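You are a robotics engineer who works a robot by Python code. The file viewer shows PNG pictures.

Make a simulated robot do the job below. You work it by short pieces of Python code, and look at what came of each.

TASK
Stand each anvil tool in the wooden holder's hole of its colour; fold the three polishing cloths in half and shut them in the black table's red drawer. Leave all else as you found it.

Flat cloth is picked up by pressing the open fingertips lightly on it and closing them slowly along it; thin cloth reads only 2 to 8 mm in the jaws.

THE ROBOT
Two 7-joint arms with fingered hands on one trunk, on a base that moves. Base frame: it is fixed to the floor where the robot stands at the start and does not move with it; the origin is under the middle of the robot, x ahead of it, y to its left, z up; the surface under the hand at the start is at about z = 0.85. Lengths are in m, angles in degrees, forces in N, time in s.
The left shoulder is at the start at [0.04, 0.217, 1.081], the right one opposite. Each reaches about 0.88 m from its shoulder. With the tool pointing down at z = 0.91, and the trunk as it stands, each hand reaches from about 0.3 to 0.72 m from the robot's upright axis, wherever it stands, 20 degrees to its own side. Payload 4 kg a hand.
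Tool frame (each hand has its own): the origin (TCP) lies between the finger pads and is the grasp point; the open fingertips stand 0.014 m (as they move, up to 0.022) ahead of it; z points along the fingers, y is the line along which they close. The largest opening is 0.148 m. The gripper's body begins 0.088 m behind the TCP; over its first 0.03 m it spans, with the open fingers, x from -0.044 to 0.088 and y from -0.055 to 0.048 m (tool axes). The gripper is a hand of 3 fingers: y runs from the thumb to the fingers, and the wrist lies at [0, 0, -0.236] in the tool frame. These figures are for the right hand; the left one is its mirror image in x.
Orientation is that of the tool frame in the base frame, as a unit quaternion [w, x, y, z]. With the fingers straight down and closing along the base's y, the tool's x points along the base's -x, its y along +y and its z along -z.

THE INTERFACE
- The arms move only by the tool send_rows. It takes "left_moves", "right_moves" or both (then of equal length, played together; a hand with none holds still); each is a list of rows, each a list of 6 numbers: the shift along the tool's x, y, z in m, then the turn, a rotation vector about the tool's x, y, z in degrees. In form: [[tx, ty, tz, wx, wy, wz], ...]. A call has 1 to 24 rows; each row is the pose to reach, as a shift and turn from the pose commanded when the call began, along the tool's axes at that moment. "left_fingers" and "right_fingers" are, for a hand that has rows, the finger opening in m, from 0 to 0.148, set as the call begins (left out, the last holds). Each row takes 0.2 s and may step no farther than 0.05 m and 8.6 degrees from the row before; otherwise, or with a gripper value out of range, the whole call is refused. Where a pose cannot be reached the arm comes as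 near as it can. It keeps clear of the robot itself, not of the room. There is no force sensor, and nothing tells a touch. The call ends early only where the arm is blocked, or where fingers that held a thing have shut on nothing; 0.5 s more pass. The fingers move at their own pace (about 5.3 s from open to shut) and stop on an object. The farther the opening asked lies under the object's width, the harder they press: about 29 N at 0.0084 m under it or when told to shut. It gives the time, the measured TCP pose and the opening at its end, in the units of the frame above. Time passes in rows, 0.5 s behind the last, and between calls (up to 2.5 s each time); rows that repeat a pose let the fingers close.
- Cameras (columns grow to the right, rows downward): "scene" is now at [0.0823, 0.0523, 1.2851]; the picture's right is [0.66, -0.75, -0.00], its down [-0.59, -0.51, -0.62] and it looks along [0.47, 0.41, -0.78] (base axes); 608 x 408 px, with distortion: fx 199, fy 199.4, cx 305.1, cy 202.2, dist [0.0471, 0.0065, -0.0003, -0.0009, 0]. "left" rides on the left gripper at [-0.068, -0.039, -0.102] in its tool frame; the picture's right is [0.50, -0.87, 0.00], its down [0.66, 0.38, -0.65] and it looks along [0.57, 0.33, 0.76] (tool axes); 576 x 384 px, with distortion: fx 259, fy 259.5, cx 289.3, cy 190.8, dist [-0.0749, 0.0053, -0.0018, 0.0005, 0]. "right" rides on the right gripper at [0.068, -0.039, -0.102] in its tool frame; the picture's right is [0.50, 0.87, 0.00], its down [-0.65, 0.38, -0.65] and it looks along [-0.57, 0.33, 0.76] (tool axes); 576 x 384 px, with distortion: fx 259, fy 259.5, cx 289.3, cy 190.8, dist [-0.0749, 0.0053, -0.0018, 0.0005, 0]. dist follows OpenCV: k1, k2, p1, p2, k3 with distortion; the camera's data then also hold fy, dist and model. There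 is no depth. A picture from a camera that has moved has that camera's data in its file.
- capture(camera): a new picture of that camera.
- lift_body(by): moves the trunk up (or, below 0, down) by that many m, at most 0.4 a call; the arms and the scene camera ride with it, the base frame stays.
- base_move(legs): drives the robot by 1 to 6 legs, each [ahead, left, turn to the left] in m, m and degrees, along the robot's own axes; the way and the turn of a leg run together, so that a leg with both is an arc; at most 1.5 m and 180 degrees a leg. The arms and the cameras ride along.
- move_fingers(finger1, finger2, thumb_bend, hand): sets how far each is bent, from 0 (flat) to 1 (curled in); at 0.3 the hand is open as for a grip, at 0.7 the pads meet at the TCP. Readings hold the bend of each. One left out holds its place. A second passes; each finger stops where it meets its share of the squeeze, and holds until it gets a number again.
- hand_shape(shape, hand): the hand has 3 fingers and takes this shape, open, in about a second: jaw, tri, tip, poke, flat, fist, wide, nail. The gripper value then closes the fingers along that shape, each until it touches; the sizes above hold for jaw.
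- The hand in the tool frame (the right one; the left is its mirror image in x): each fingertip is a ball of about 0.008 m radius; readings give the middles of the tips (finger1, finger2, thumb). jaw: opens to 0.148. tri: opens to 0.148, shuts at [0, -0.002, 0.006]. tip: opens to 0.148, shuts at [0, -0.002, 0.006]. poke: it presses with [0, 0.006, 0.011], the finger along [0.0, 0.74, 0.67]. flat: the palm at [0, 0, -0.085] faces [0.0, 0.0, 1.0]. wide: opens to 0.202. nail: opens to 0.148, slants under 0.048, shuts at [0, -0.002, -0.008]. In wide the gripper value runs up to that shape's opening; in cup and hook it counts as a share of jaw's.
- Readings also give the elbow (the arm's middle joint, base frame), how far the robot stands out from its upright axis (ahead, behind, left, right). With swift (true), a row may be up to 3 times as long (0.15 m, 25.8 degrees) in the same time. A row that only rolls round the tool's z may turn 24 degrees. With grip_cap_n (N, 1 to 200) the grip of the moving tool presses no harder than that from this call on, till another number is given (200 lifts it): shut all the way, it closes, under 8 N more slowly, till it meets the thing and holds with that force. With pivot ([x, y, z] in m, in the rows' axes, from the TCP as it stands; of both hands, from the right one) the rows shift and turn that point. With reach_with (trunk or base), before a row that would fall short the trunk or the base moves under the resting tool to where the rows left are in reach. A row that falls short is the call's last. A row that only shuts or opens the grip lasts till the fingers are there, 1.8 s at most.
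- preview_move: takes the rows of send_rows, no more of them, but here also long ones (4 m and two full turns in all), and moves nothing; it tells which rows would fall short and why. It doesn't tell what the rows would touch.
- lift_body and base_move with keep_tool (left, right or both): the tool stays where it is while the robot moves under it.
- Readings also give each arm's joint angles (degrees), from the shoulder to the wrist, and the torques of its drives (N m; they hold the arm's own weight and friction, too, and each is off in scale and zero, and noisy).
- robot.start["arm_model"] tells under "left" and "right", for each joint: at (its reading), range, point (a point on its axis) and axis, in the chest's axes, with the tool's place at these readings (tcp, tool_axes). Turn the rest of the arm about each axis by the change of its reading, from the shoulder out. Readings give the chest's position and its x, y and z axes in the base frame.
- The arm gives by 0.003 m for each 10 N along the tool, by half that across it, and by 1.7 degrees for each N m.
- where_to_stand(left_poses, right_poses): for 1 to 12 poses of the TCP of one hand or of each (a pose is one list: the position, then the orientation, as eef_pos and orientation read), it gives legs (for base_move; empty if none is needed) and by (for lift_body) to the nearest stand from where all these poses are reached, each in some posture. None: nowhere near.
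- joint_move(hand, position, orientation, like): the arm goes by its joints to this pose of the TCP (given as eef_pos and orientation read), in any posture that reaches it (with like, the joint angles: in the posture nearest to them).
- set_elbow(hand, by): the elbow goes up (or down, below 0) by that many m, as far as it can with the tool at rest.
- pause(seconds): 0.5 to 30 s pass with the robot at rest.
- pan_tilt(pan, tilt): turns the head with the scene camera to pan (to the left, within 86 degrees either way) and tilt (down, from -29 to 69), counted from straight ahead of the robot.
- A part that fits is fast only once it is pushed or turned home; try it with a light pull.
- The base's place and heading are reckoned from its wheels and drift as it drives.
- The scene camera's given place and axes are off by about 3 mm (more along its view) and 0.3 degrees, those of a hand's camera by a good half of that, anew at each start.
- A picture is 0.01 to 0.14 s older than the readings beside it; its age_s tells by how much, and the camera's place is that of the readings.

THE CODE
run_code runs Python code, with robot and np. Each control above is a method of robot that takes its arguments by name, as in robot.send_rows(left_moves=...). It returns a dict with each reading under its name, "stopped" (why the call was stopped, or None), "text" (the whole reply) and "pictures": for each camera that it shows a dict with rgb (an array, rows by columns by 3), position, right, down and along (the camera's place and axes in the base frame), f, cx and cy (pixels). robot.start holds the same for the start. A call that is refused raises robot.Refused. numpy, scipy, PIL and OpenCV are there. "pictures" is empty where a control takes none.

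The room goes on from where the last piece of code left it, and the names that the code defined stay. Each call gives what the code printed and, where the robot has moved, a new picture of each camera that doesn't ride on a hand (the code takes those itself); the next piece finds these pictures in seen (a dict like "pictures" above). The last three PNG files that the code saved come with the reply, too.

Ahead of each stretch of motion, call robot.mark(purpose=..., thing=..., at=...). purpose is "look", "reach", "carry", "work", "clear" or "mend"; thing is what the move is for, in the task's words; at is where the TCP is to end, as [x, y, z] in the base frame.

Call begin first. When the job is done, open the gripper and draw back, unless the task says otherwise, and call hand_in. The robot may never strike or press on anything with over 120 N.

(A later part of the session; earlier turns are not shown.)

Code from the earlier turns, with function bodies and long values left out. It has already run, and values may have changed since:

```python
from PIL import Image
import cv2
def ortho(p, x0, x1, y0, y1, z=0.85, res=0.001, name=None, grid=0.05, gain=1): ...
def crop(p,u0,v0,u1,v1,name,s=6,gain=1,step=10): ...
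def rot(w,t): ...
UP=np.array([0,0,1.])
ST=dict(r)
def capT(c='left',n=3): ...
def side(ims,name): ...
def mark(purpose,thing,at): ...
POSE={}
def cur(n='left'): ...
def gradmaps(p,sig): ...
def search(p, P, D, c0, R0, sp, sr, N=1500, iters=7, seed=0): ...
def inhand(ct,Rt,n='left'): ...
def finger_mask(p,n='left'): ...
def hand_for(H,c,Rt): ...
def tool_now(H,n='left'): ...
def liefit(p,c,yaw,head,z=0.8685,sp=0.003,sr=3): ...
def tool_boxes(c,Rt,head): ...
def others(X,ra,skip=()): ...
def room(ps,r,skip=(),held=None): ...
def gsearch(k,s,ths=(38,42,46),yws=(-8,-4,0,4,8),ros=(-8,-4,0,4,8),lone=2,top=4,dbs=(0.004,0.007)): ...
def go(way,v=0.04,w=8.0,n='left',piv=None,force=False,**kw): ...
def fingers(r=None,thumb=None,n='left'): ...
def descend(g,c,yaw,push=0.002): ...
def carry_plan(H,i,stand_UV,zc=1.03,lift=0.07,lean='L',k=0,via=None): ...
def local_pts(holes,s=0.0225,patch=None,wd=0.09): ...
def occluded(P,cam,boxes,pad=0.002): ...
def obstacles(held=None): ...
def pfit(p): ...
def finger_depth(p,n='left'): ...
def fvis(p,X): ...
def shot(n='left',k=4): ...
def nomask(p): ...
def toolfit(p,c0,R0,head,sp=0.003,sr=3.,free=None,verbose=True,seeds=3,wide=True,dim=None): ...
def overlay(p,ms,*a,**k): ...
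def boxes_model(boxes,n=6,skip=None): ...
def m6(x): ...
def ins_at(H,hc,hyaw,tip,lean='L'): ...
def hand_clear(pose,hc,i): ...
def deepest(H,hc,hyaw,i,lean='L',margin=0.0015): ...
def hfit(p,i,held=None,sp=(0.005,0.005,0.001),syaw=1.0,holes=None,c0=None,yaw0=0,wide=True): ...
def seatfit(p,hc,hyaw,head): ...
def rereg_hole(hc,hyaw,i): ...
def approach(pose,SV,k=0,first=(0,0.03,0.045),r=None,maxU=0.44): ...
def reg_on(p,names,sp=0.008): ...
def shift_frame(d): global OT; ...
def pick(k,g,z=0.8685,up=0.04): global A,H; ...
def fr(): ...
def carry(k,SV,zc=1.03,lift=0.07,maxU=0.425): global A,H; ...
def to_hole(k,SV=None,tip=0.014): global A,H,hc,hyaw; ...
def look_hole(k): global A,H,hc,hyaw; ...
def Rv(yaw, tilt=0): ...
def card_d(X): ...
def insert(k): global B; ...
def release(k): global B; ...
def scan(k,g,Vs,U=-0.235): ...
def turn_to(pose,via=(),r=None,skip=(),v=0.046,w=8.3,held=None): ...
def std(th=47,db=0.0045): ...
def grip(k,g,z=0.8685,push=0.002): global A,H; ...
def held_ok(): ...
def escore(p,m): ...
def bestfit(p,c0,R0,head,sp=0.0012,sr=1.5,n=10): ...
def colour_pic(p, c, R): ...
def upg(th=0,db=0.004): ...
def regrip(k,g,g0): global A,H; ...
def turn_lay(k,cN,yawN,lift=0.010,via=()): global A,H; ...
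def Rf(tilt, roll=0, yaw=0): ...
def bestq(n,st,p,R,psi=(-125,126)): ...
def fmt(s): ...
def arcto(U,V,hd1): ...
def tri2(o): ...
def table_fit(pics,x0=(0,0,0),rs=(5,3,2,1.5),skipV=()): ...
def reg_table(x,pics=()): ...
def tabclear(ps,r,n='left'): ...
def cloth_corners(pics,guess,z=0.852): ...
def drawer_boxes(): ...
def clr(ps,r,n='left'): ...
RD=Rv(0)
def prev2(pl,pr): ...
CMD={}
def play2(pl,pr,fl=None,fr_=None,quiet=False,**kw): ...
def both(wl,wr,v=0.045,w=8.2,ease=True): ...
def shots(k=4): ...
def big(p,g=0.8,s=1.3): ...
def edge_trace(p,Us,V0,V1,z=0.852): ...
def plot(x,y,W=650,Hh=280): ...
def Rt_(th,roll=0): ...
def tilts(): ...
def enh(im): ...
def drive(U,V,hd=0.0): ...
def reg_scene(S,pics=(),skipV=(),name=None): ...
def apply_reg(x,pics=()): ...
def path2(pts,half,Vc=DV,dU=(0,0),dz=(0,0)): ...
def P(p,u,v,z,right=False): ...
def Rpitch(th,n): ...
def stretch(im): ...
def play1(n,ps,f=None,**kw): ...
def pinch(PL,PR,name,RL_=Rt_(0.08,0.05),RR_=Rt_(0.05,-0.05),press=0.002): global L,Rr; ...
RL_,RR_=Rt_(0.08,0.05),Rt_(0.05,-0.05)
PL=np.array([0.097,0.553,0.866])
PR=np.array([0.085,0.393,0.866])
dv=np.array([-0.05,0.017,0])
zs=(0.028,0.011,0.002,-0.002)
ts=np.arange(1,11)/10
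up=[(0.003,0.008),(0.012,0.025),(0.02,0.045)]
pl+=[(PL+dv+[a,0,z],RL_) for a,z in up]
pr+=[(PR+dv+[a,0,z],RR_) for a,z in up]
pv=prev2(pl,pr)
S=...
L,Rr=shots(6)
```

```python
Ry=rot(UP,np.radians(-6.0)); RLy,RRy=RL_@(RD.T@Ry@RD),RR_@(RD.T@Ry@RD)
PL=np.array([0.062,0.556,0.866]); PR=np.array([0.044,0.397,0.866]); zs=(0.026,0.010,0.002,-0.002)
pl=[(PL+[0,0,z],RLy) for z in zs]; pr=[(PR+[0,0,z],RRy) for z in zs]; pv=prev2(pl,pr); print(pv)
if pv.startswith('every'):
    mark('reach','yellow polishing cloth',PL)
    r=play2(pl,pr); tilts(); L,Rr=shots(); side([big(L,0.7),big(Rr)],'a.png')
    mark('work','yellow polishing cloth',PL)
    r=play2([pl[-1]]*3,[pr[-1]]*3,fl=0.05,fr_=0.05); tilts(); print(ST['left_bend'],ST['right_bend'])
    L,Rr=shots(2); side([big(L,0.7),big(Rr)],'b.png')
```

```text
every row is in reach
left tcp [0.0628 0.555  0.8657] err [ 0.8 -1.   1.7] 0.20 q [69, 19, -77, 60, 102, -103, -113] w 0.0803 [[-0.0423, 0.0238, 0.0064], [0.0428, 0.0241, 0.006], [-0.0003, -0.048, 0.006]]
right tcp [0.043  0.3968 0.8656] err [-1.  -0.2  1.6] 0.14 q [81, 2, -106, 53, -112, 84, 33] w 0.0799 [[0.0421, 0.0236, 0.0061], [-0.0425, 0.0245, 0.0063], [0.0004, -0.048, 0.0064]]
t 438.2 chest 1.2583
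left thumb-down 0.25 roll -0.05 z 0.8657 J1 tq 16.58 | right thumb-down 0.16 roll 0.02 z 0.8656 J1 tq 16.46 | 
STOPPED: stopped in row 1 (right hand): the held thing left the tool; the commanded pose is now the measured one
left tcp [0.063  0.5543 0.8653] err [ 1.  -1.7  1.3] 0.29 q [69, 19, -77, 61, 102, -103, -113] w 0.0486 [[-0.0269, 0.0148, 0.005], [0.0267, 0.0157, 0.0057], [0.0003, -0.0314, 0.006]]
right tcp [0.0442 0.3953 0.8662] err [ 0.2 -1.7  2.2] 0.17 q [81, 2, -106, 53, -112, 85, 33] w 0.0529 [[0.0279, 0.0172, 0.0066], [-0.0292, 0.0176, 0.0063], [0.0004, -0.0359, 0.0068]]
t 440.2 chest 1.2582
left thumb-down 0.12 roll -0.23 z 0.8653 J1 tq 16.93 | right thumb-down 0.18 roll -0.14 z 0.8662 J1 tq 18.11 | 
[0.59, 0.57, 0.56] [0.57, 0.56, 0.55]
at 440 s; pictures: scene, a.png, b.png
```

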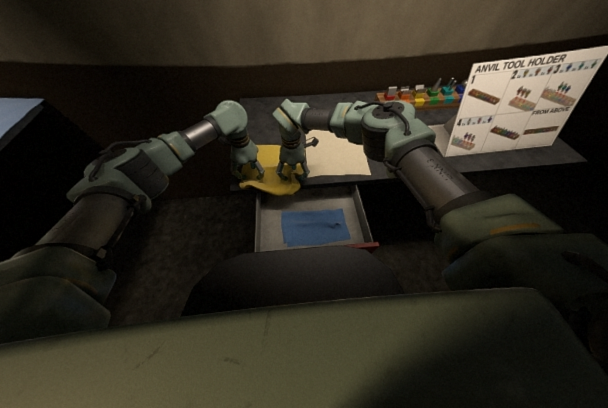

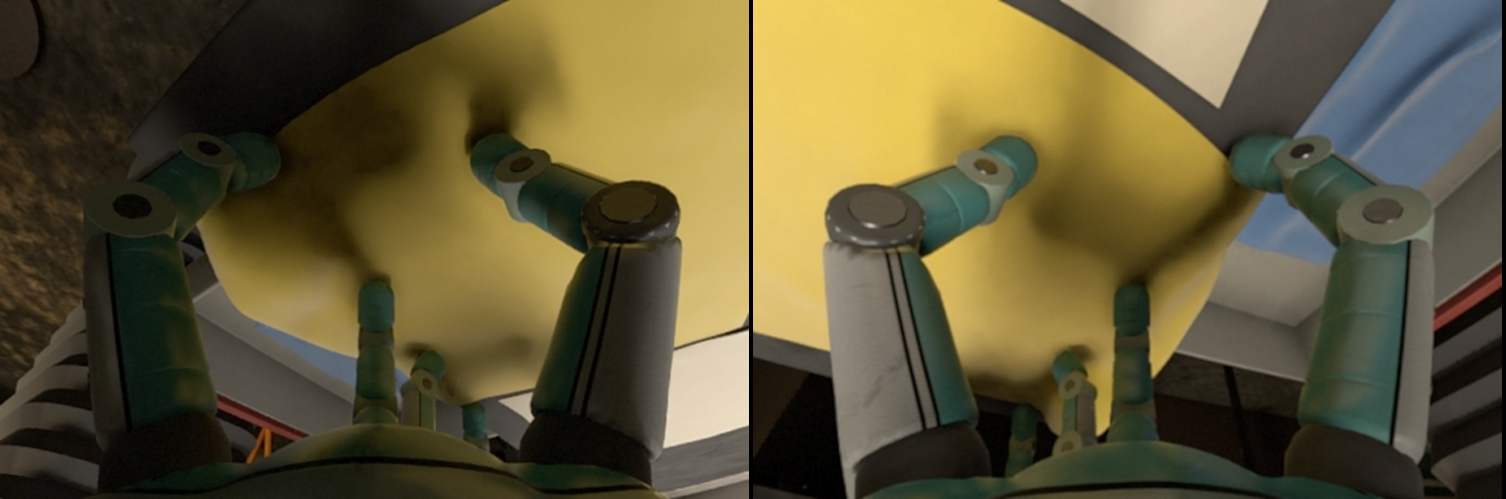

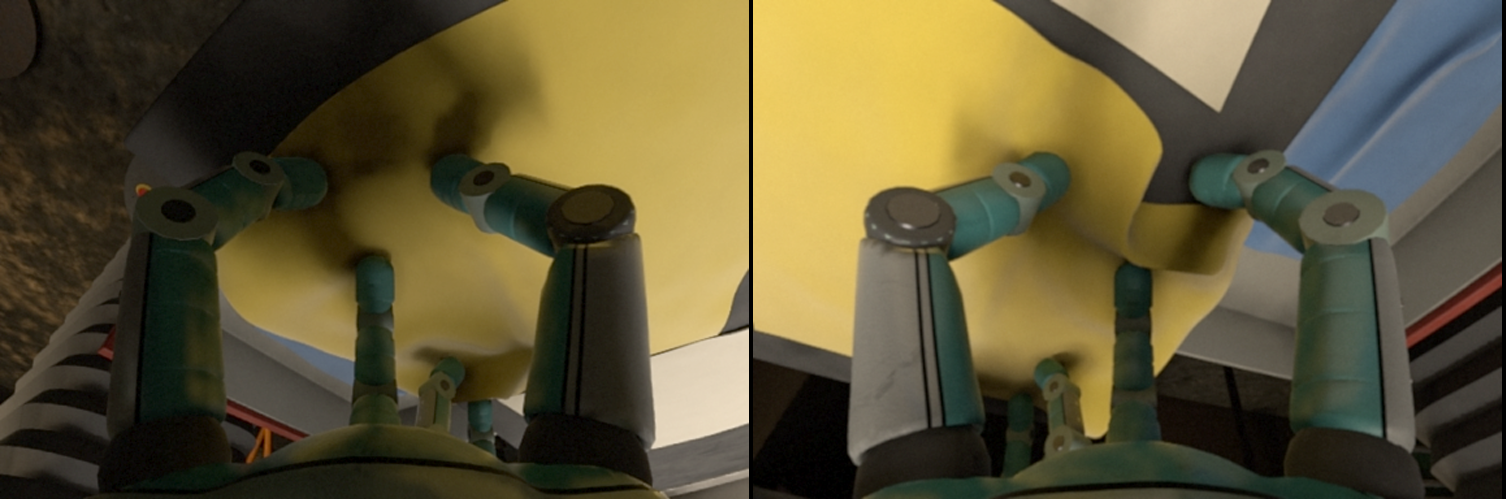

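```python
CMD.clear(); POSE.clear(); pL,RLc=cur('left'); pR,RRc=cur('right')
pl=[(pL+[0,-0.001*t,-0.0012],RLc) for t in(1,2,3)]; pr=[(pR+[0,0.001*t,-0.0022],RRc) for t in(1,2,3)]
r=play2(pl,pr,fl=0.022,fr_=0.022); tilts(); print(ST['left_bend'],ST['right_bend'])
L,Rr=shots(2); side([big(L,0.7),big(Rr)],'b.png')
```

```text
left tcp [0.0633 0.5521 0.8657] err [0.3 0.8 1.6] 0.26 q [69, 18, -77, 60, 102, -103, -113] w 0.0522 [[-0.0298, 0.0175, 0.006], [0.0305, 0.0169, 0.0059], [0.0005, -0.0332, 0.0057]]
right tcp [0.0436 0.3988 0.8646] err [-0.7  0.5  0.6] 0.16 q [81, 1, -106, 52, -112, 85, 33] w 0.0209 [[0.0083, 0.0039, 0.0016], [-0.0093, 0.0049, 0.0017], [0.0002, -0.0121, 0.0035]]
t 442.1 chest 1.2582
left thumb-down 0.16 roll 0.02 z 0.8657 J1 tq 14.87 | right thumb-down 0.21 roll -0.30 z 0.8646 J1 tq 18.19 | 
[0.56, 0.56, 0.56] [0.71, 0.71, 0.65]
at 442 s; pictures: scene, b.png
```

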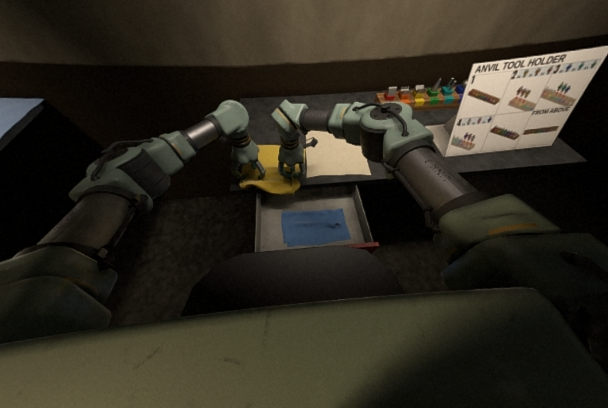

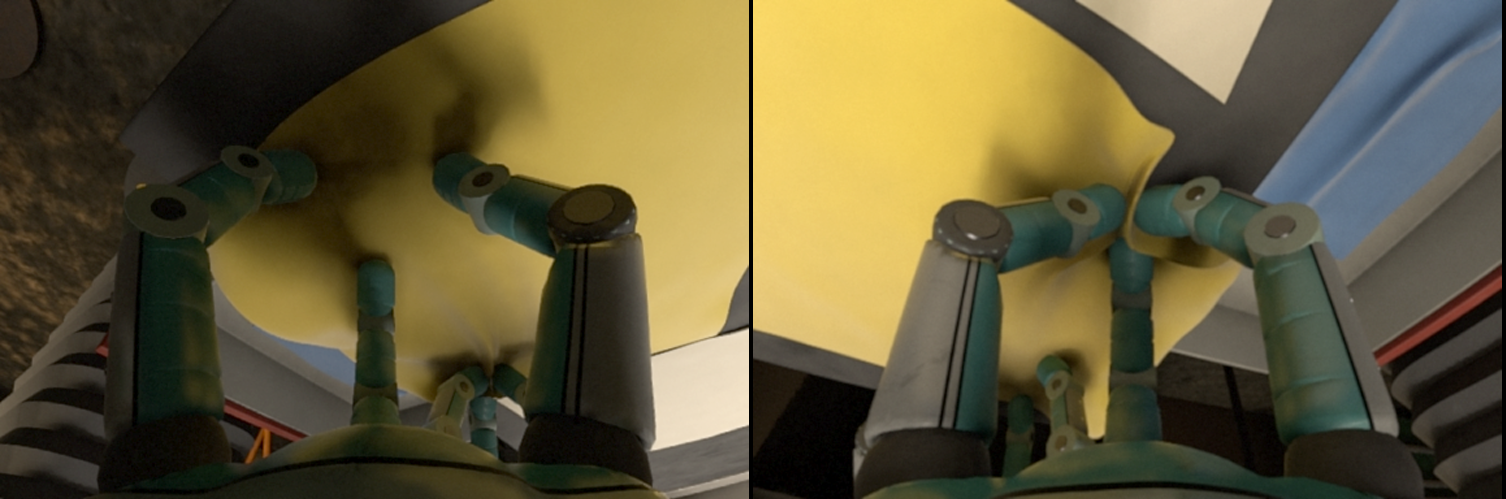

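```python
L,Rr=shots(); side([big(L),big(Rr)],'a.png')
S=capT('scene',4); Image.fromarray(big(S,0.8,2.2)).save('b.png')
for n in('left','right'): print(n,cur(n)[0].round(4),CMD.get(n,[None])[0],ST[n+'_gripper_width'],ST[n+'_bend'],ST[n+'_fingertips'],ST[n+'_joint torques'])
print(cur('left')[1].round(3)); print(cur('right')[1].round(3))
```

```text
left [0.0642 0.5525 0.8664] [0.06303923 0.55127362 0.8641    ] 0.0522 [0.56, 0.56, 0.56] [[-0.0298, 0.0175, 0.006], [0.0305, 0.0169, 0.0059], [0.0005, -0.0332, 0.0057]] [14.87, 1.47, 3.76, -0.3, 0.2, -0.19, 0.05]
right [0.0425 0.3988 0.866 ] [0.04424349 0.39833633 0.864     ] 0.0209 [0.71, 0.71, 0.65] [[0.0083, 0.0039, 0.0016], [-0.0093, 0.0049, 0.0017], [0.0002, -0.0121, 0.0035]] [18.19, -1.39, 4.18, -1.39, 0.31, -0.06, 0.25]
[[-0.106 -0.994 -0.004]
 [-0.994  0.106  0.002]
 [-0.002  0.004 -1.   ]]
[[-0.105 -0.994 -0.004]
 [-0.994  0.105 -0.003]
 [ 0.004  0.004 -1.   ]]
at 443 s; pictures: a.png, b.png
```

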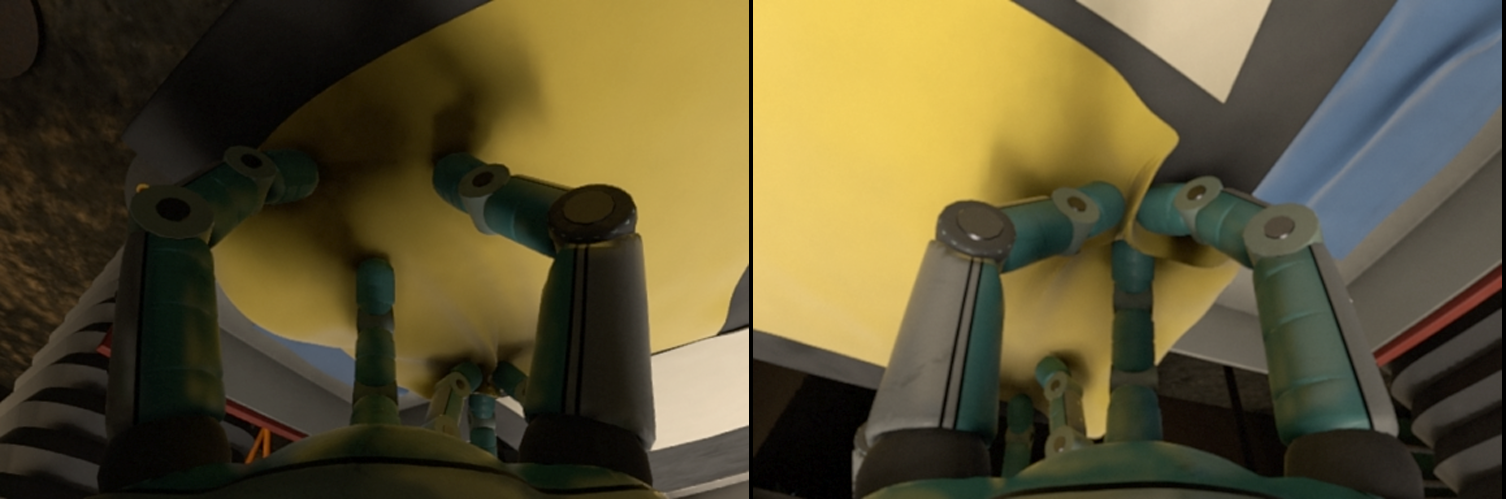

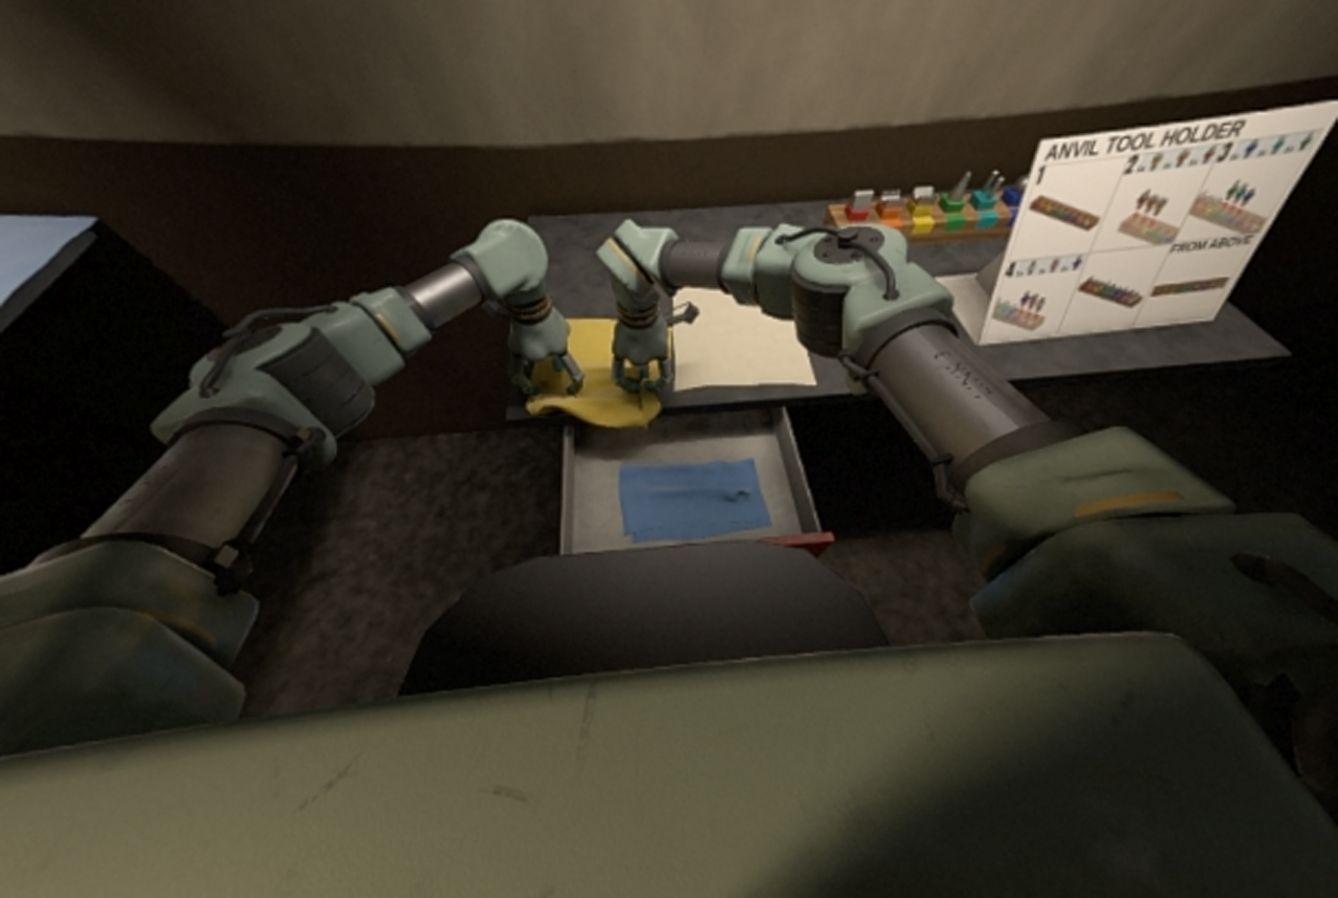

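```python
mark('work','yellow polishing cloth',[0.063,0.551,0.865])
p,R=CMD['left']
r=play1('left',[(p+[0,0,z],R) for z in (0.0006,0.001,0.0012,0.0012,0.0012,0.0012,0.0012)],f=0.018); tilts()
L,Rr=shots(); side([big(L),big(Rr)],'a.png'); print(ST['left_bend'])
```

```text
left tcp [0.0636 0.5533 0.866 ] err [0.5 2.  0.7] 0.41 w 0.0508 [[-0.0279, 0.0172, 0.0058], [0.0282, 0.0154, 0.0061], [0.0005, -0.0332, 0.0057]] tq [15.62, -0.03, 4.4, 0.35]
left thumb-down 0.14 roll 0.18 z 0.866 J1 tq 15.62 | right thumb-down 0.21 roll -0.30 z 0.8651 J1 tq 17.38 | 
[0.56, 0.56, 0.56]
at 449 s; pictures: scene, a.png
```

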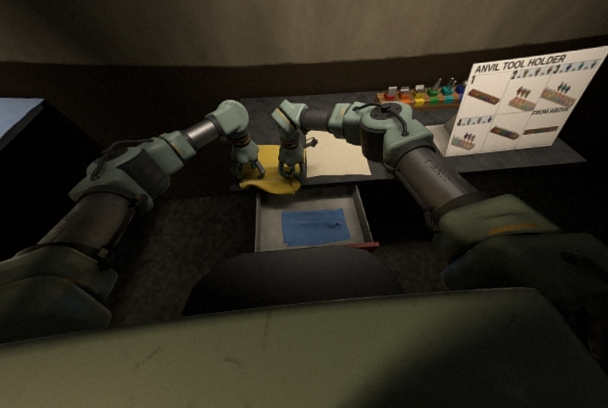

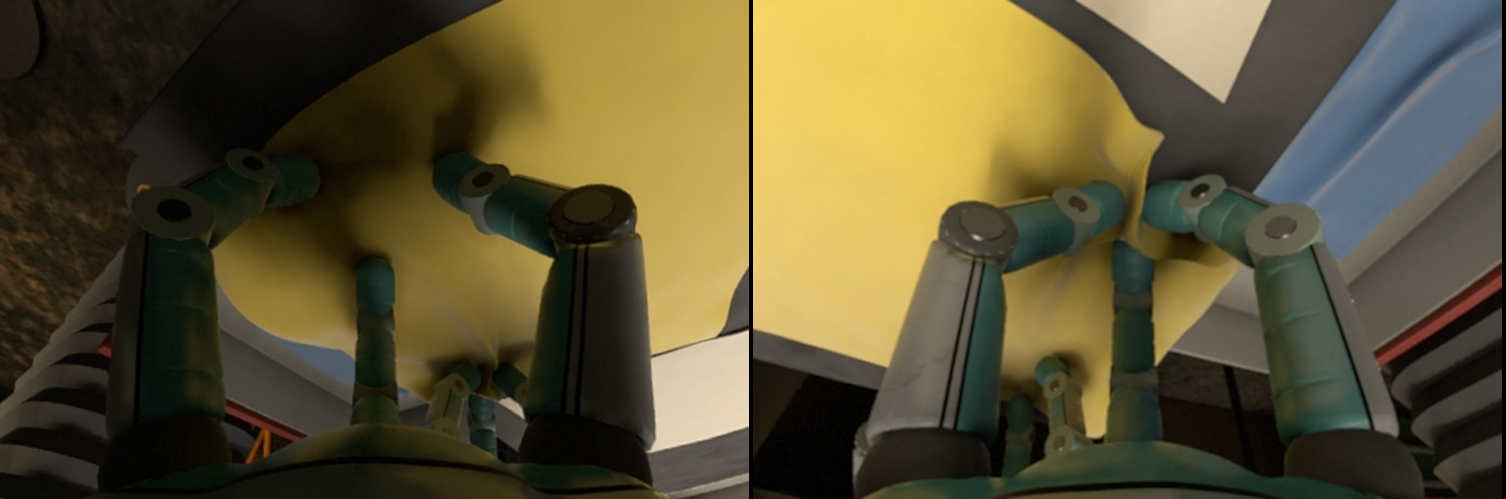

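```python
S=capT('scene',8)
im=S['rgb'][135:205,220:320]; im=cv2.resize((255*(im/255.)**0.6).astype(np.uint8),None,fx=12,fy=12,interpolation=cv2.INTER_CUBIC); Image.fromarray(im).save('a.png')
L,Rr=shots(8)
Image.fromarray(big(L,0.45,2.4)).save('b.png'); Image.fromarray(big(Rr,0.55,2.4)).save('c.png')
```

```text
at 449 s; pictures: a.png, b.png, c.png
```

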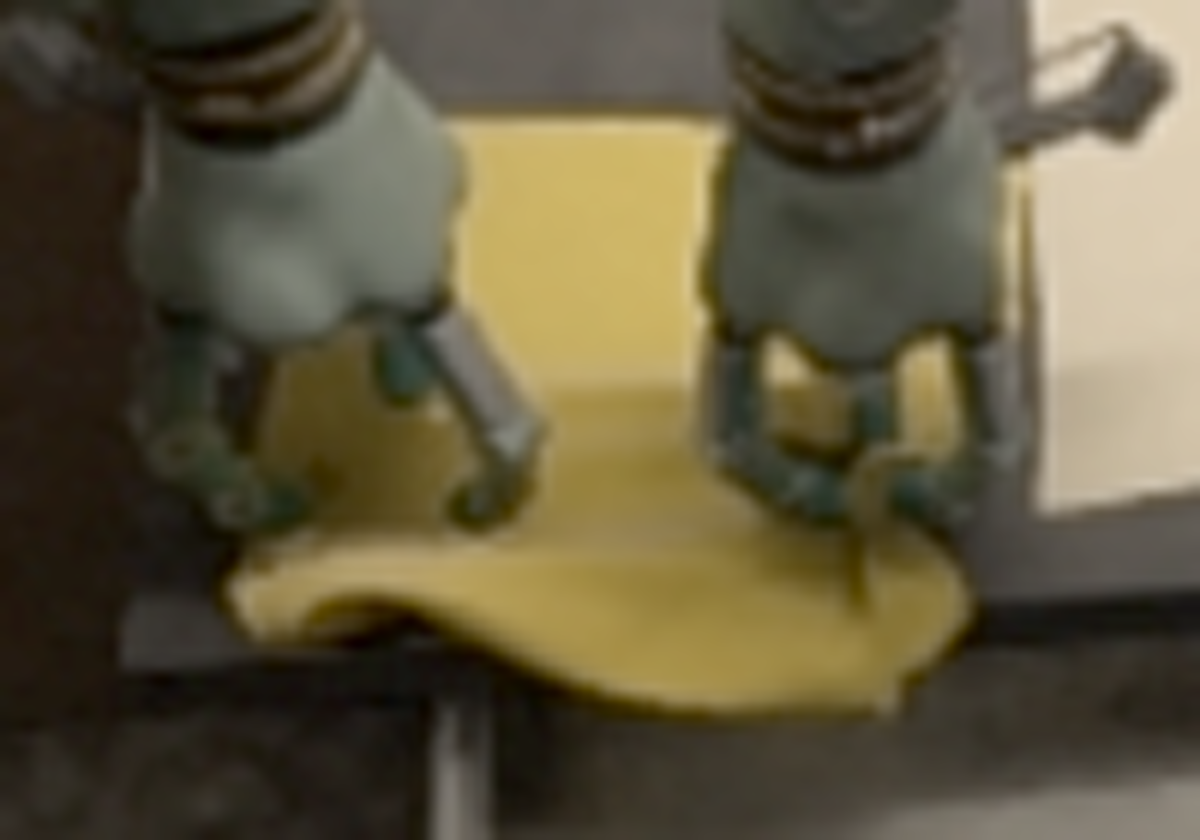

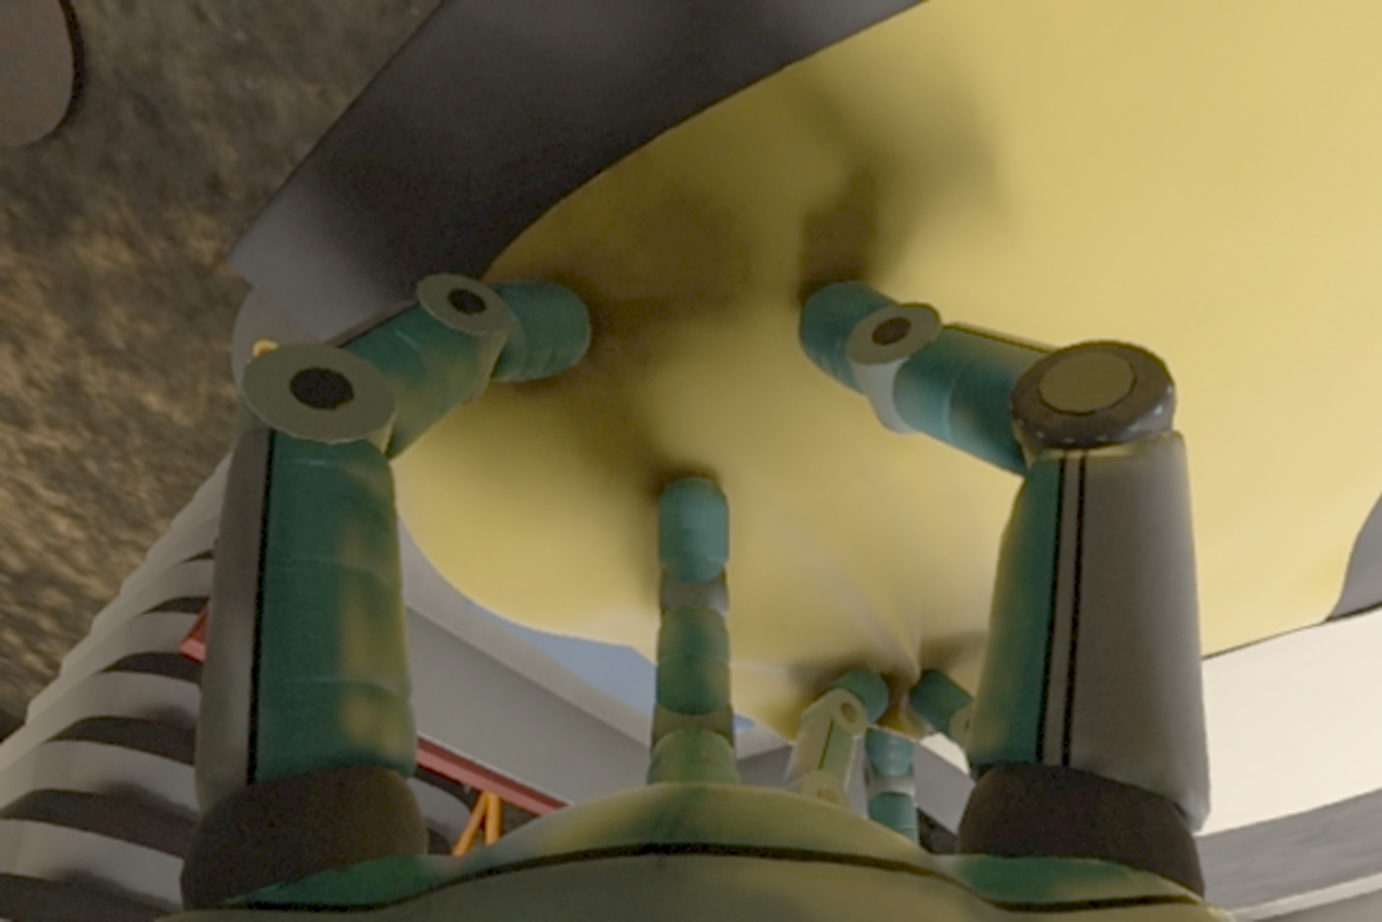

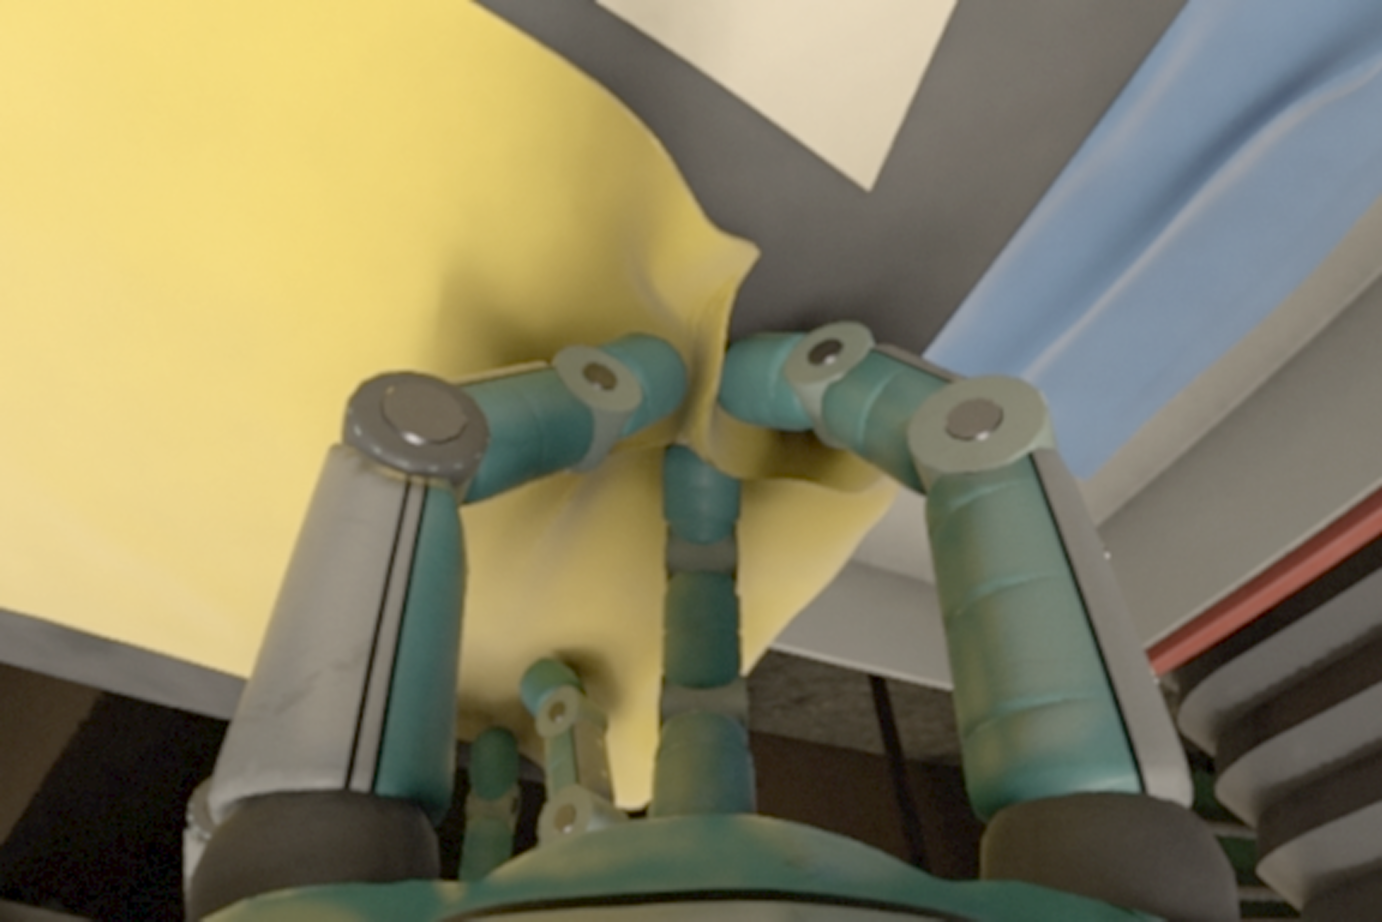

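```python
p,R=CMD['left']
r=play1('left',[(p+[0,0,z],R) for z in (0.0005,0.001,0.0012,0.0012,0.0012,0.0012,0.0012)],f=0.014); tilts()
L,Rr=shots(); side([big(L,0.55),big(Rr)],'a.png'); print(ST['left_bend'])
```

```text
left tcp [0.0631 0.5527 0.8655] err [ 0.   1.5 -1. ] 0.23 w 0.0518 [[-0.0281, 0.0173, 0.0057], [0.0276, 0.0163, 0.0052], [0.0005, -0.0332, 0.0057]] tq [16.83, 0.98, 5.22, 0.46]
left thumb-down 0.25 roll -0.05 z 0.8655 J1 tq 16.83 | right thumb-down 0.21 roll -0.30 z 0.865 J1 tq 16.87 | 
[0.57, 0.57, 0.56]
at 456 s; pictures: scene, a.png
```

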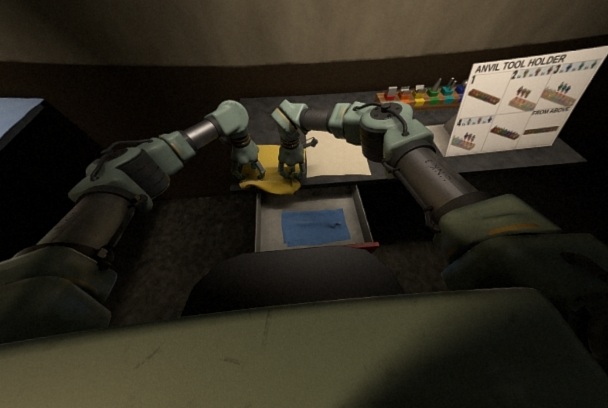

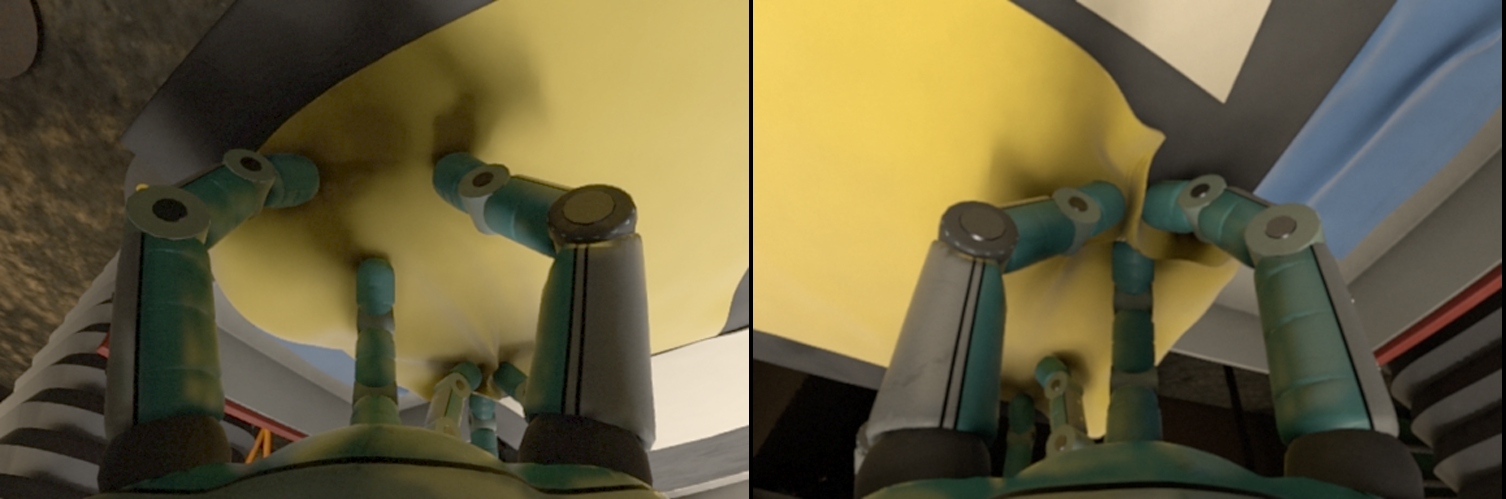

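```python
print(ST['text'][:900])
fingers(r=[0.018,0.018],thumb=0.018,n='left'); tilts()
L,Rr=shots(); side([big(L,0.55),big(Rr)],'a.png'); print(ST['left_bend'])
```

```text
t: 455.6
left_eef_pos: [0.3412, 0.6225, 0.8655]
left_orientation: [0.002, 0.734, -0.679, -0.001]
left_gripper_width: 0.0518
left_shape: jaw
left_bend: [0.57, 0.57, 0.56]
left_fingertips: [[-0.0281, 0.0173, 0.0057], [0.0276, 0.0163, 0.0052], [0.0005, -0.0332, 0.0057]]
left_joint angles: [69.0, 18.6, -76.9, 60.4, 101.8, -102.9, -113.1]
left_joint torques: [16.83, 0.98, 5.22, 0.46, 0.48, 0.05, -0.04]
left_elbow: [0.084, 0.737, 1.138]
right_eef_pos: [0.35, 0.4677, 0.865]
right_orientation: [0.003, 0.734, -0.679, 0.001]
right_gripper_width: 0.0151
right_shape: jaw
right_bend: [0.69, 0.67, 0.66]
right_fingertips: [[0.0103, 0.0069, 0.0036], [-0.0131, 0.0078, 0.0052], [0.0003, -0.0132, 0.0054]]
right_joint angles: [80.8, 1.1, -106.5, 52.4, -111.9, 84.7, 33.2]
right_joint torques: [16.87, -0.99, 3.53, -1.89, 0.08, -0.33, 0.33]
right_elbow: [0.196, 0.249, 1.192]
left joints allow a turn about the 
fingers 0.0252 [[-0.023, 0.0124, 0.0082], [0.0168, 0.0099, 0.0056], [-0.0002, -0.0189, 0.0067]]
left thumb-down 0.30 roll 0.21 z 0.8673 J1 tq 15.99 | right thumb-down 0.30 roll -0.37 z 0.8651 J1 tq 17.05 | 
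[0.59, 0.64, 0.63]
at 457 s; pictures: scene, a.png
```

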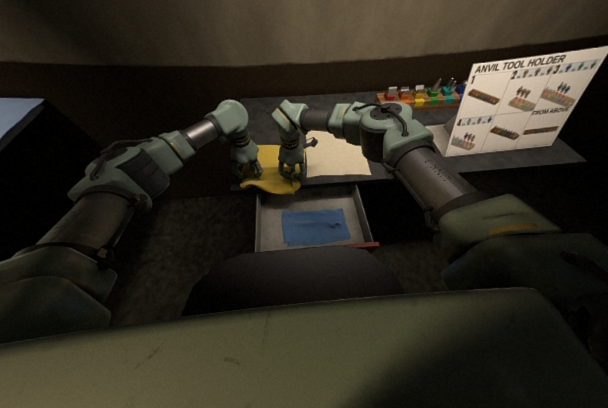

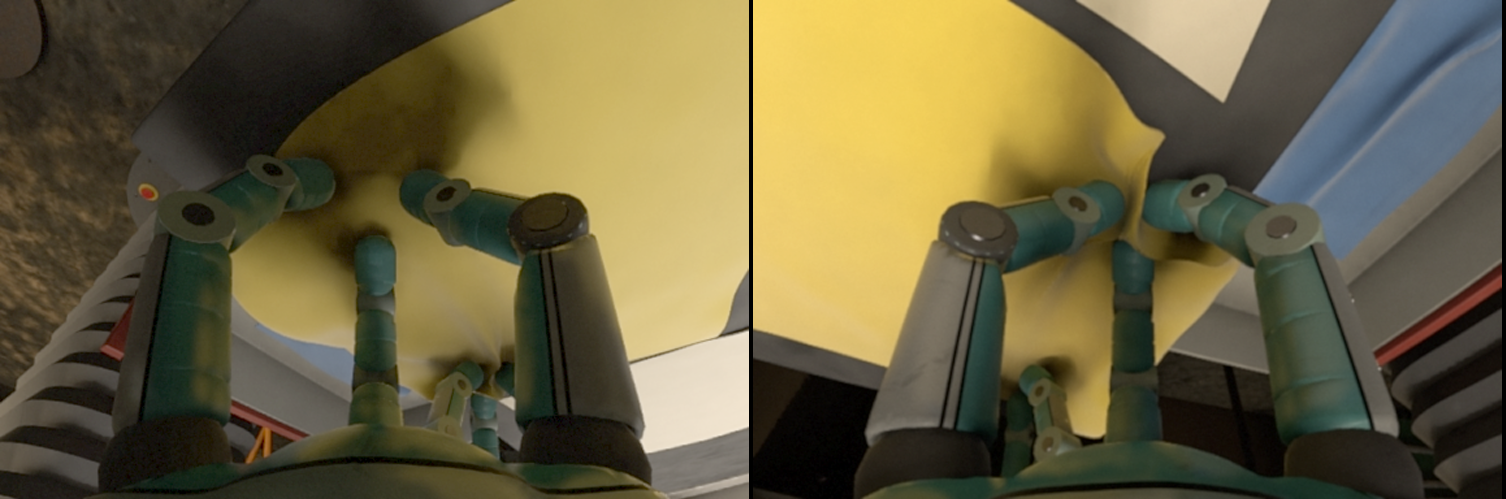

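```python
fingers(r=[0.005,0.005],thumb=0.005,n='left'); tilts()
fingers(r=[0.005,0.005],thumb=0.005,n='right'); tilts()
L,Rr=shots(); side([big(L,0.55),big(Rr)],'a.png'); print(ST['left_bend'],ST['right_bend'],ST['left_fingertips'])
```

```text
fingers 0.0 [[-0.0075, 0.0041, 0.0057], [0.0065, 0.0046, 0.0058], [0.0003, -0.0065, 0.005]]
left thumb-down 0.34 roll -0.11 z 0.8655 J1 tq 16.82 | right thumb-down 0.21 roll -0.30 z 0.8651 J1 tq 17.5 | 
fingers 0.0029 [[0.0099, 0.005, 0.0058], [-0.0113, 0.0077, 0.0074], [-0.0001, -0.0103, 0.0061]]
left thumb-down 0.28 roll -0.21 z 0.8656 J1 tq 17.36 | right thumb-down 0.28 roll -0.21 z 0.8672 J1 tq 15.28 | 
[0.7, 0.7, 0.69] [0.68, 0.67, 0.69] [[-0.0075, 0.0041, 0.0057], [0.0068, 0.0042, 0.0062], [-0.0004, -0.0079, 0.0053]]
at 459 s; pictures: scene, a.png
```

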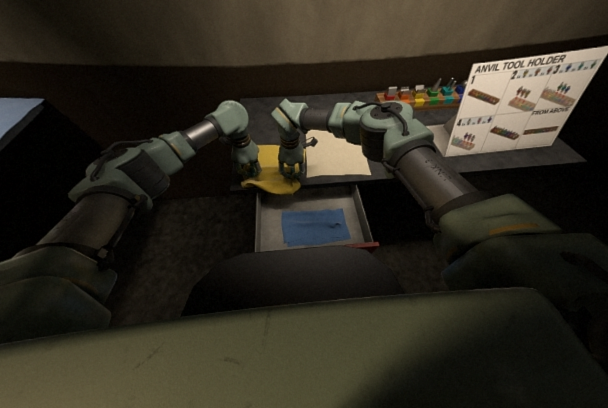

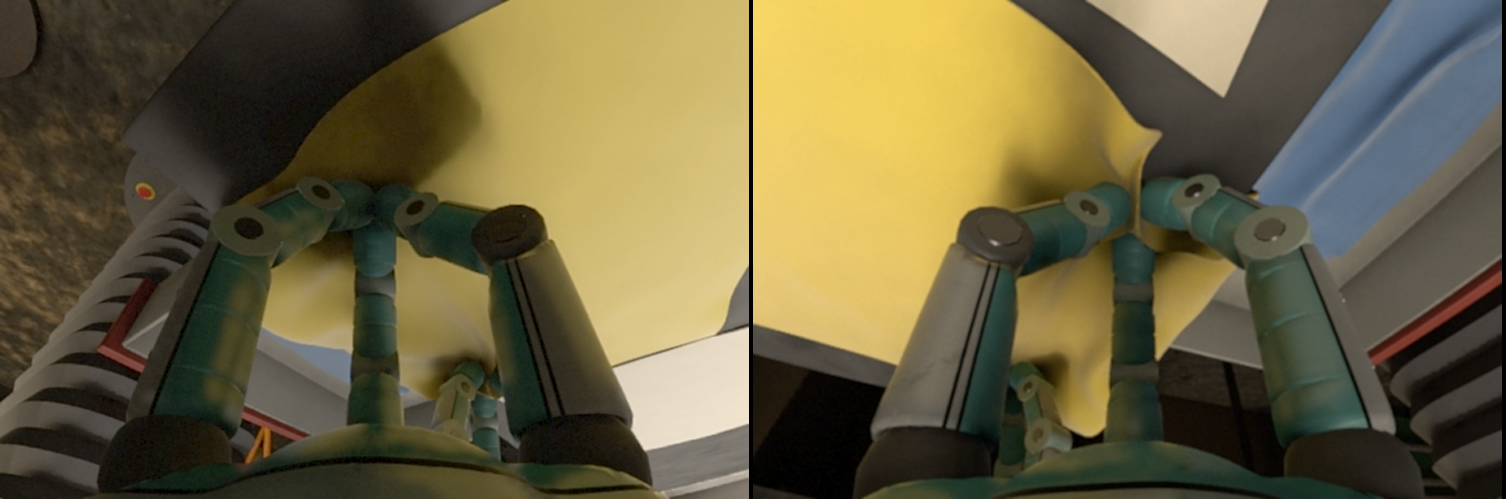

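```python
S=capT('scene',6); L,Rr=shots(6)
a=ortho(L,-0.06,0.30,0.42,0.68,0.851,0.0005,grid=0.02,gain=1.8); b=ortho(S,-0.06,0.30,0.30,0.68,0.851,0.0005,grid=0.02,gain=1.6)
side([a,b],'a.png')
Image.fromarray(ortho(Rr,-0.06,0.30,0.28,0.66,0.851,0.0005,grid=0.02,gain=1.3)).save('b.png')
for n in('left','right'): print(cur(n)[0].round(4),CMD[n][0].round(4))
```

```text
[0.0627 0.5528 0.8656] [0.063  0.5513 0.8665]
[0.0421 0.3999 0.8684] [0.0442 0.3983 0.864 ]
at 459 s; pictures: a.png, b.png
```

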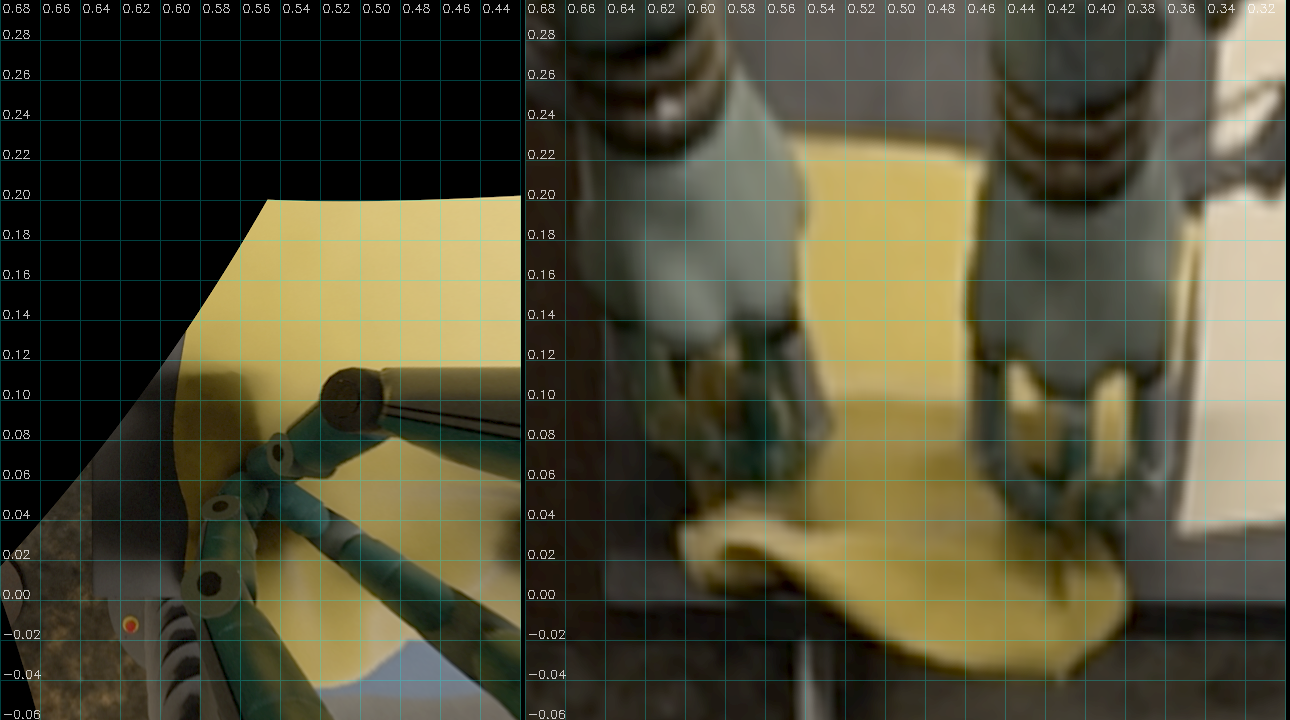

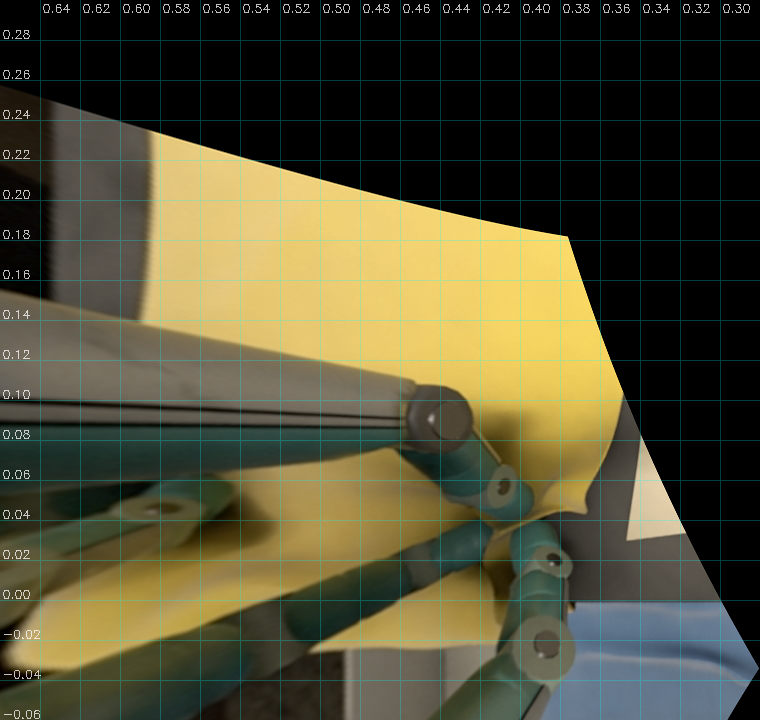

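```python
print(ST["left joints allow a turn about the tool's z of"])
RL30=rot([1,0,0],np.radians(-1.1))@rot(UP,np.radians(26))@RD
# tips at r=.046
for nm,t in(('f1',[-0.04,0.023,0.006]),('f2',[0.04,0.023,0.006]),('th',[0,-0.046,0.006])):
    print(nm,(RL30@np.array(t)+[0.081,0.556,0.866]).round(4))
pl0,Rl0=CMD['left']; pr0,Rr0=CMD['right']
PLy=np.array([0.081,0.556,0.866])
from scipy.spatial.transform import Rotation as Ro, Slerp
def interpR(Ra,Rb,t): return Slerp([0,1],Ro.from_matrix([Ra,Rb]))(t).as_matrix()
N=15; pl=[];pr=[]
zs=[0.008,0.017,0.022,0.024,0.024,0.024,0.024,0.024,0.024,0.024,0.024,0.023,0.021,0.017,0.012]
for i in range(N):
    t=np.clip((i-1)/10,0,1); t=t*t*(3-2*t)
    p=pl0*(1-t)+PLy*t; p[2]=0.866+zs[i]; pl.append((p,interpR(Rl0,RL30,t)))
    pr.append((pr0+[0,0,0.005*min(1,(i+1)/3)],Rr0))
print(prev2(pl,pr))
```

```text
Traceback (most recent call last):
  File "code201", line 1, in <module>
    print(ST["left joints allow a turn about the tool's z of"])
          ~~^^^^^^^^^^^^^^^^^^^^^^^^^^^^^^^^^^^^^^^^^^^^^^^^^^
KeyError: "left joints allow a turn about the tool's z of"
at 459 s; pictures: none, as the robot has not moved
```

```python
RL30=rot([1,0,0],np.radians(-1.1))@rot(UP,np.radians(26))@RD
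for nm,t in(('f1',[-0.04,0.023,0.006]),('f2',[0.04,0.023,0.006]),('th',[0,-0.046,0.006])):
    print(nm,(RL30@np.array(t)+[0.081,0.556,0.866]).round(4))
pl0,Rl0=CMD['left']; pr0,Rr0=CMD['right']
PLy=np.array([0.081,0.556,0.866])
from scipy.spatial.transform import Rotation as Ro, Slerp
def interpR(Ra,Rb,t): return Slerp([0,1],Ro.from_matrix(np.array([Ra,Rb])))(t).as_matrix()
N=15; pl=[];pr=[]
zs=[0.008,0.017,0.022,0.024,0.024,0.024,0.024,0.024,0.024,0.024,0.024,0.023,0.021,0.017,0.012]
for i in range(N):
    t=np.clip((i-1)/10,0,1); t=t*t*(3-2*t)
    p=pl0*(1-t)+PLy*t; p[2]=0.866+zs[i]; pl.append((p,interpR(Rl0,RL30,t)))
    pr.append((pr0+[0,0,0.005*min(1,(i+1)/3)],Rr0))
print(prev2(pl,pr)); print(robot.start['arm_model']['left']['joints'][-1] if 'joints' in robot.start['arm_model']['left'] else robot.start['arm_model']['left'])
```

```text
f1 [0.0428 0.5817 0.8595]
f2 [0.0779 0.5099 0.8609]
th [0.1223 0.576  0.8596]
every row is in reach
{'at': [-26.26, 125.41, 14.42, 94.55, -84.08, 86.98, -102.82], 'range': [[-66.0, 170.0], [-23.0, 147.0], [-147.0, 147.0], [2.0, 144.0], [-164.0, 164.0], [-164.0, 164.0], [-172.0, 172.0]], 'point': [[0.0357, 0.1443, 0.0013], [0.0356, 0.2145, 0.0014], [0.0635, 0.3036, 0.0586], [0.1573, 0.5074, 0.1848], [0.2505, 0.513, 0.1747], [0.4273, 0.4737, 0.1211], [0.4277, 0.4739, 0.0661]], 'axis': [[0.0, -1.0, -0.0019], [0.8986, 0.0009, -0.4388], [-0.2542, -0.814, -0.5222], [-0.1226, 0.5627, -0.8175], [-0.9362, 0.2079, 0.2835], [-0.1954, 0.8434, 0.5005], [-0.007, -0.002, 1.0]], 'slides': [False, False, False, False, False, False, False], 'tcp': [0.429, 0.4742, -0.1146], 'tool_axes': [[-1.0, 0.0004, -0.007], [0.0003, 1.0, 0.002], [0.007, 0.002, -1.0]]}
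at 459 s; pictures: scene
```

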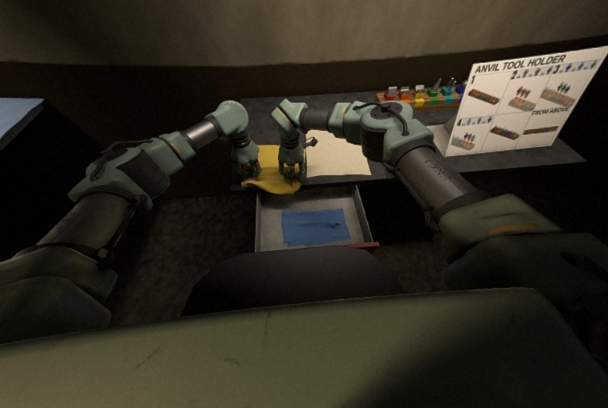

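```python
mark('mend','yellow polishing cloth',PLy)
r=play2(pl,pr,fl=0.08); tilts()
L,Rr=shots(); side([big(L,0.55),big(Rr)],'a.png')
a=ortho(L,-0.04,0.22,0.46,0.68,0.851,0.0004,grid=0.02,gain=1.8); Image.fromarray(a).save('b.png')
```

```text
left tcp [0.0809 0.5566 0.8756] err [-0.1  0.6 -2.4] 0.24 q [71, 17, -77, 55, 104, -102, -86] w 0.0792 [[-0.0409, 0.0234, 0.0052], [0.0407, 0.024, 0.0058], [-0.0008, -0.0481, 0.0063]]
right tcp [0.0437 0.3995 0.8683] err [-0.5  1.2 -0.7] 0.16 q [81, 1, -106, 53, -112, 85, 34] w 0.0025 [[0.0099, 0.005, 0.0058], [-0.0105, 0.006, 0.0068], [-0.0001, -0.0103, 0.0061]]
t 462.4 chest 1.2582
left thumb-down 0.12 roll -0.92 z 0.8756 J1 tq 19.11 | right thumb-down 0.21 roll -0.30 z 0.8683 J1 tq 18.43 |
at 462 s; pictures: scene, a.png, b.png
```

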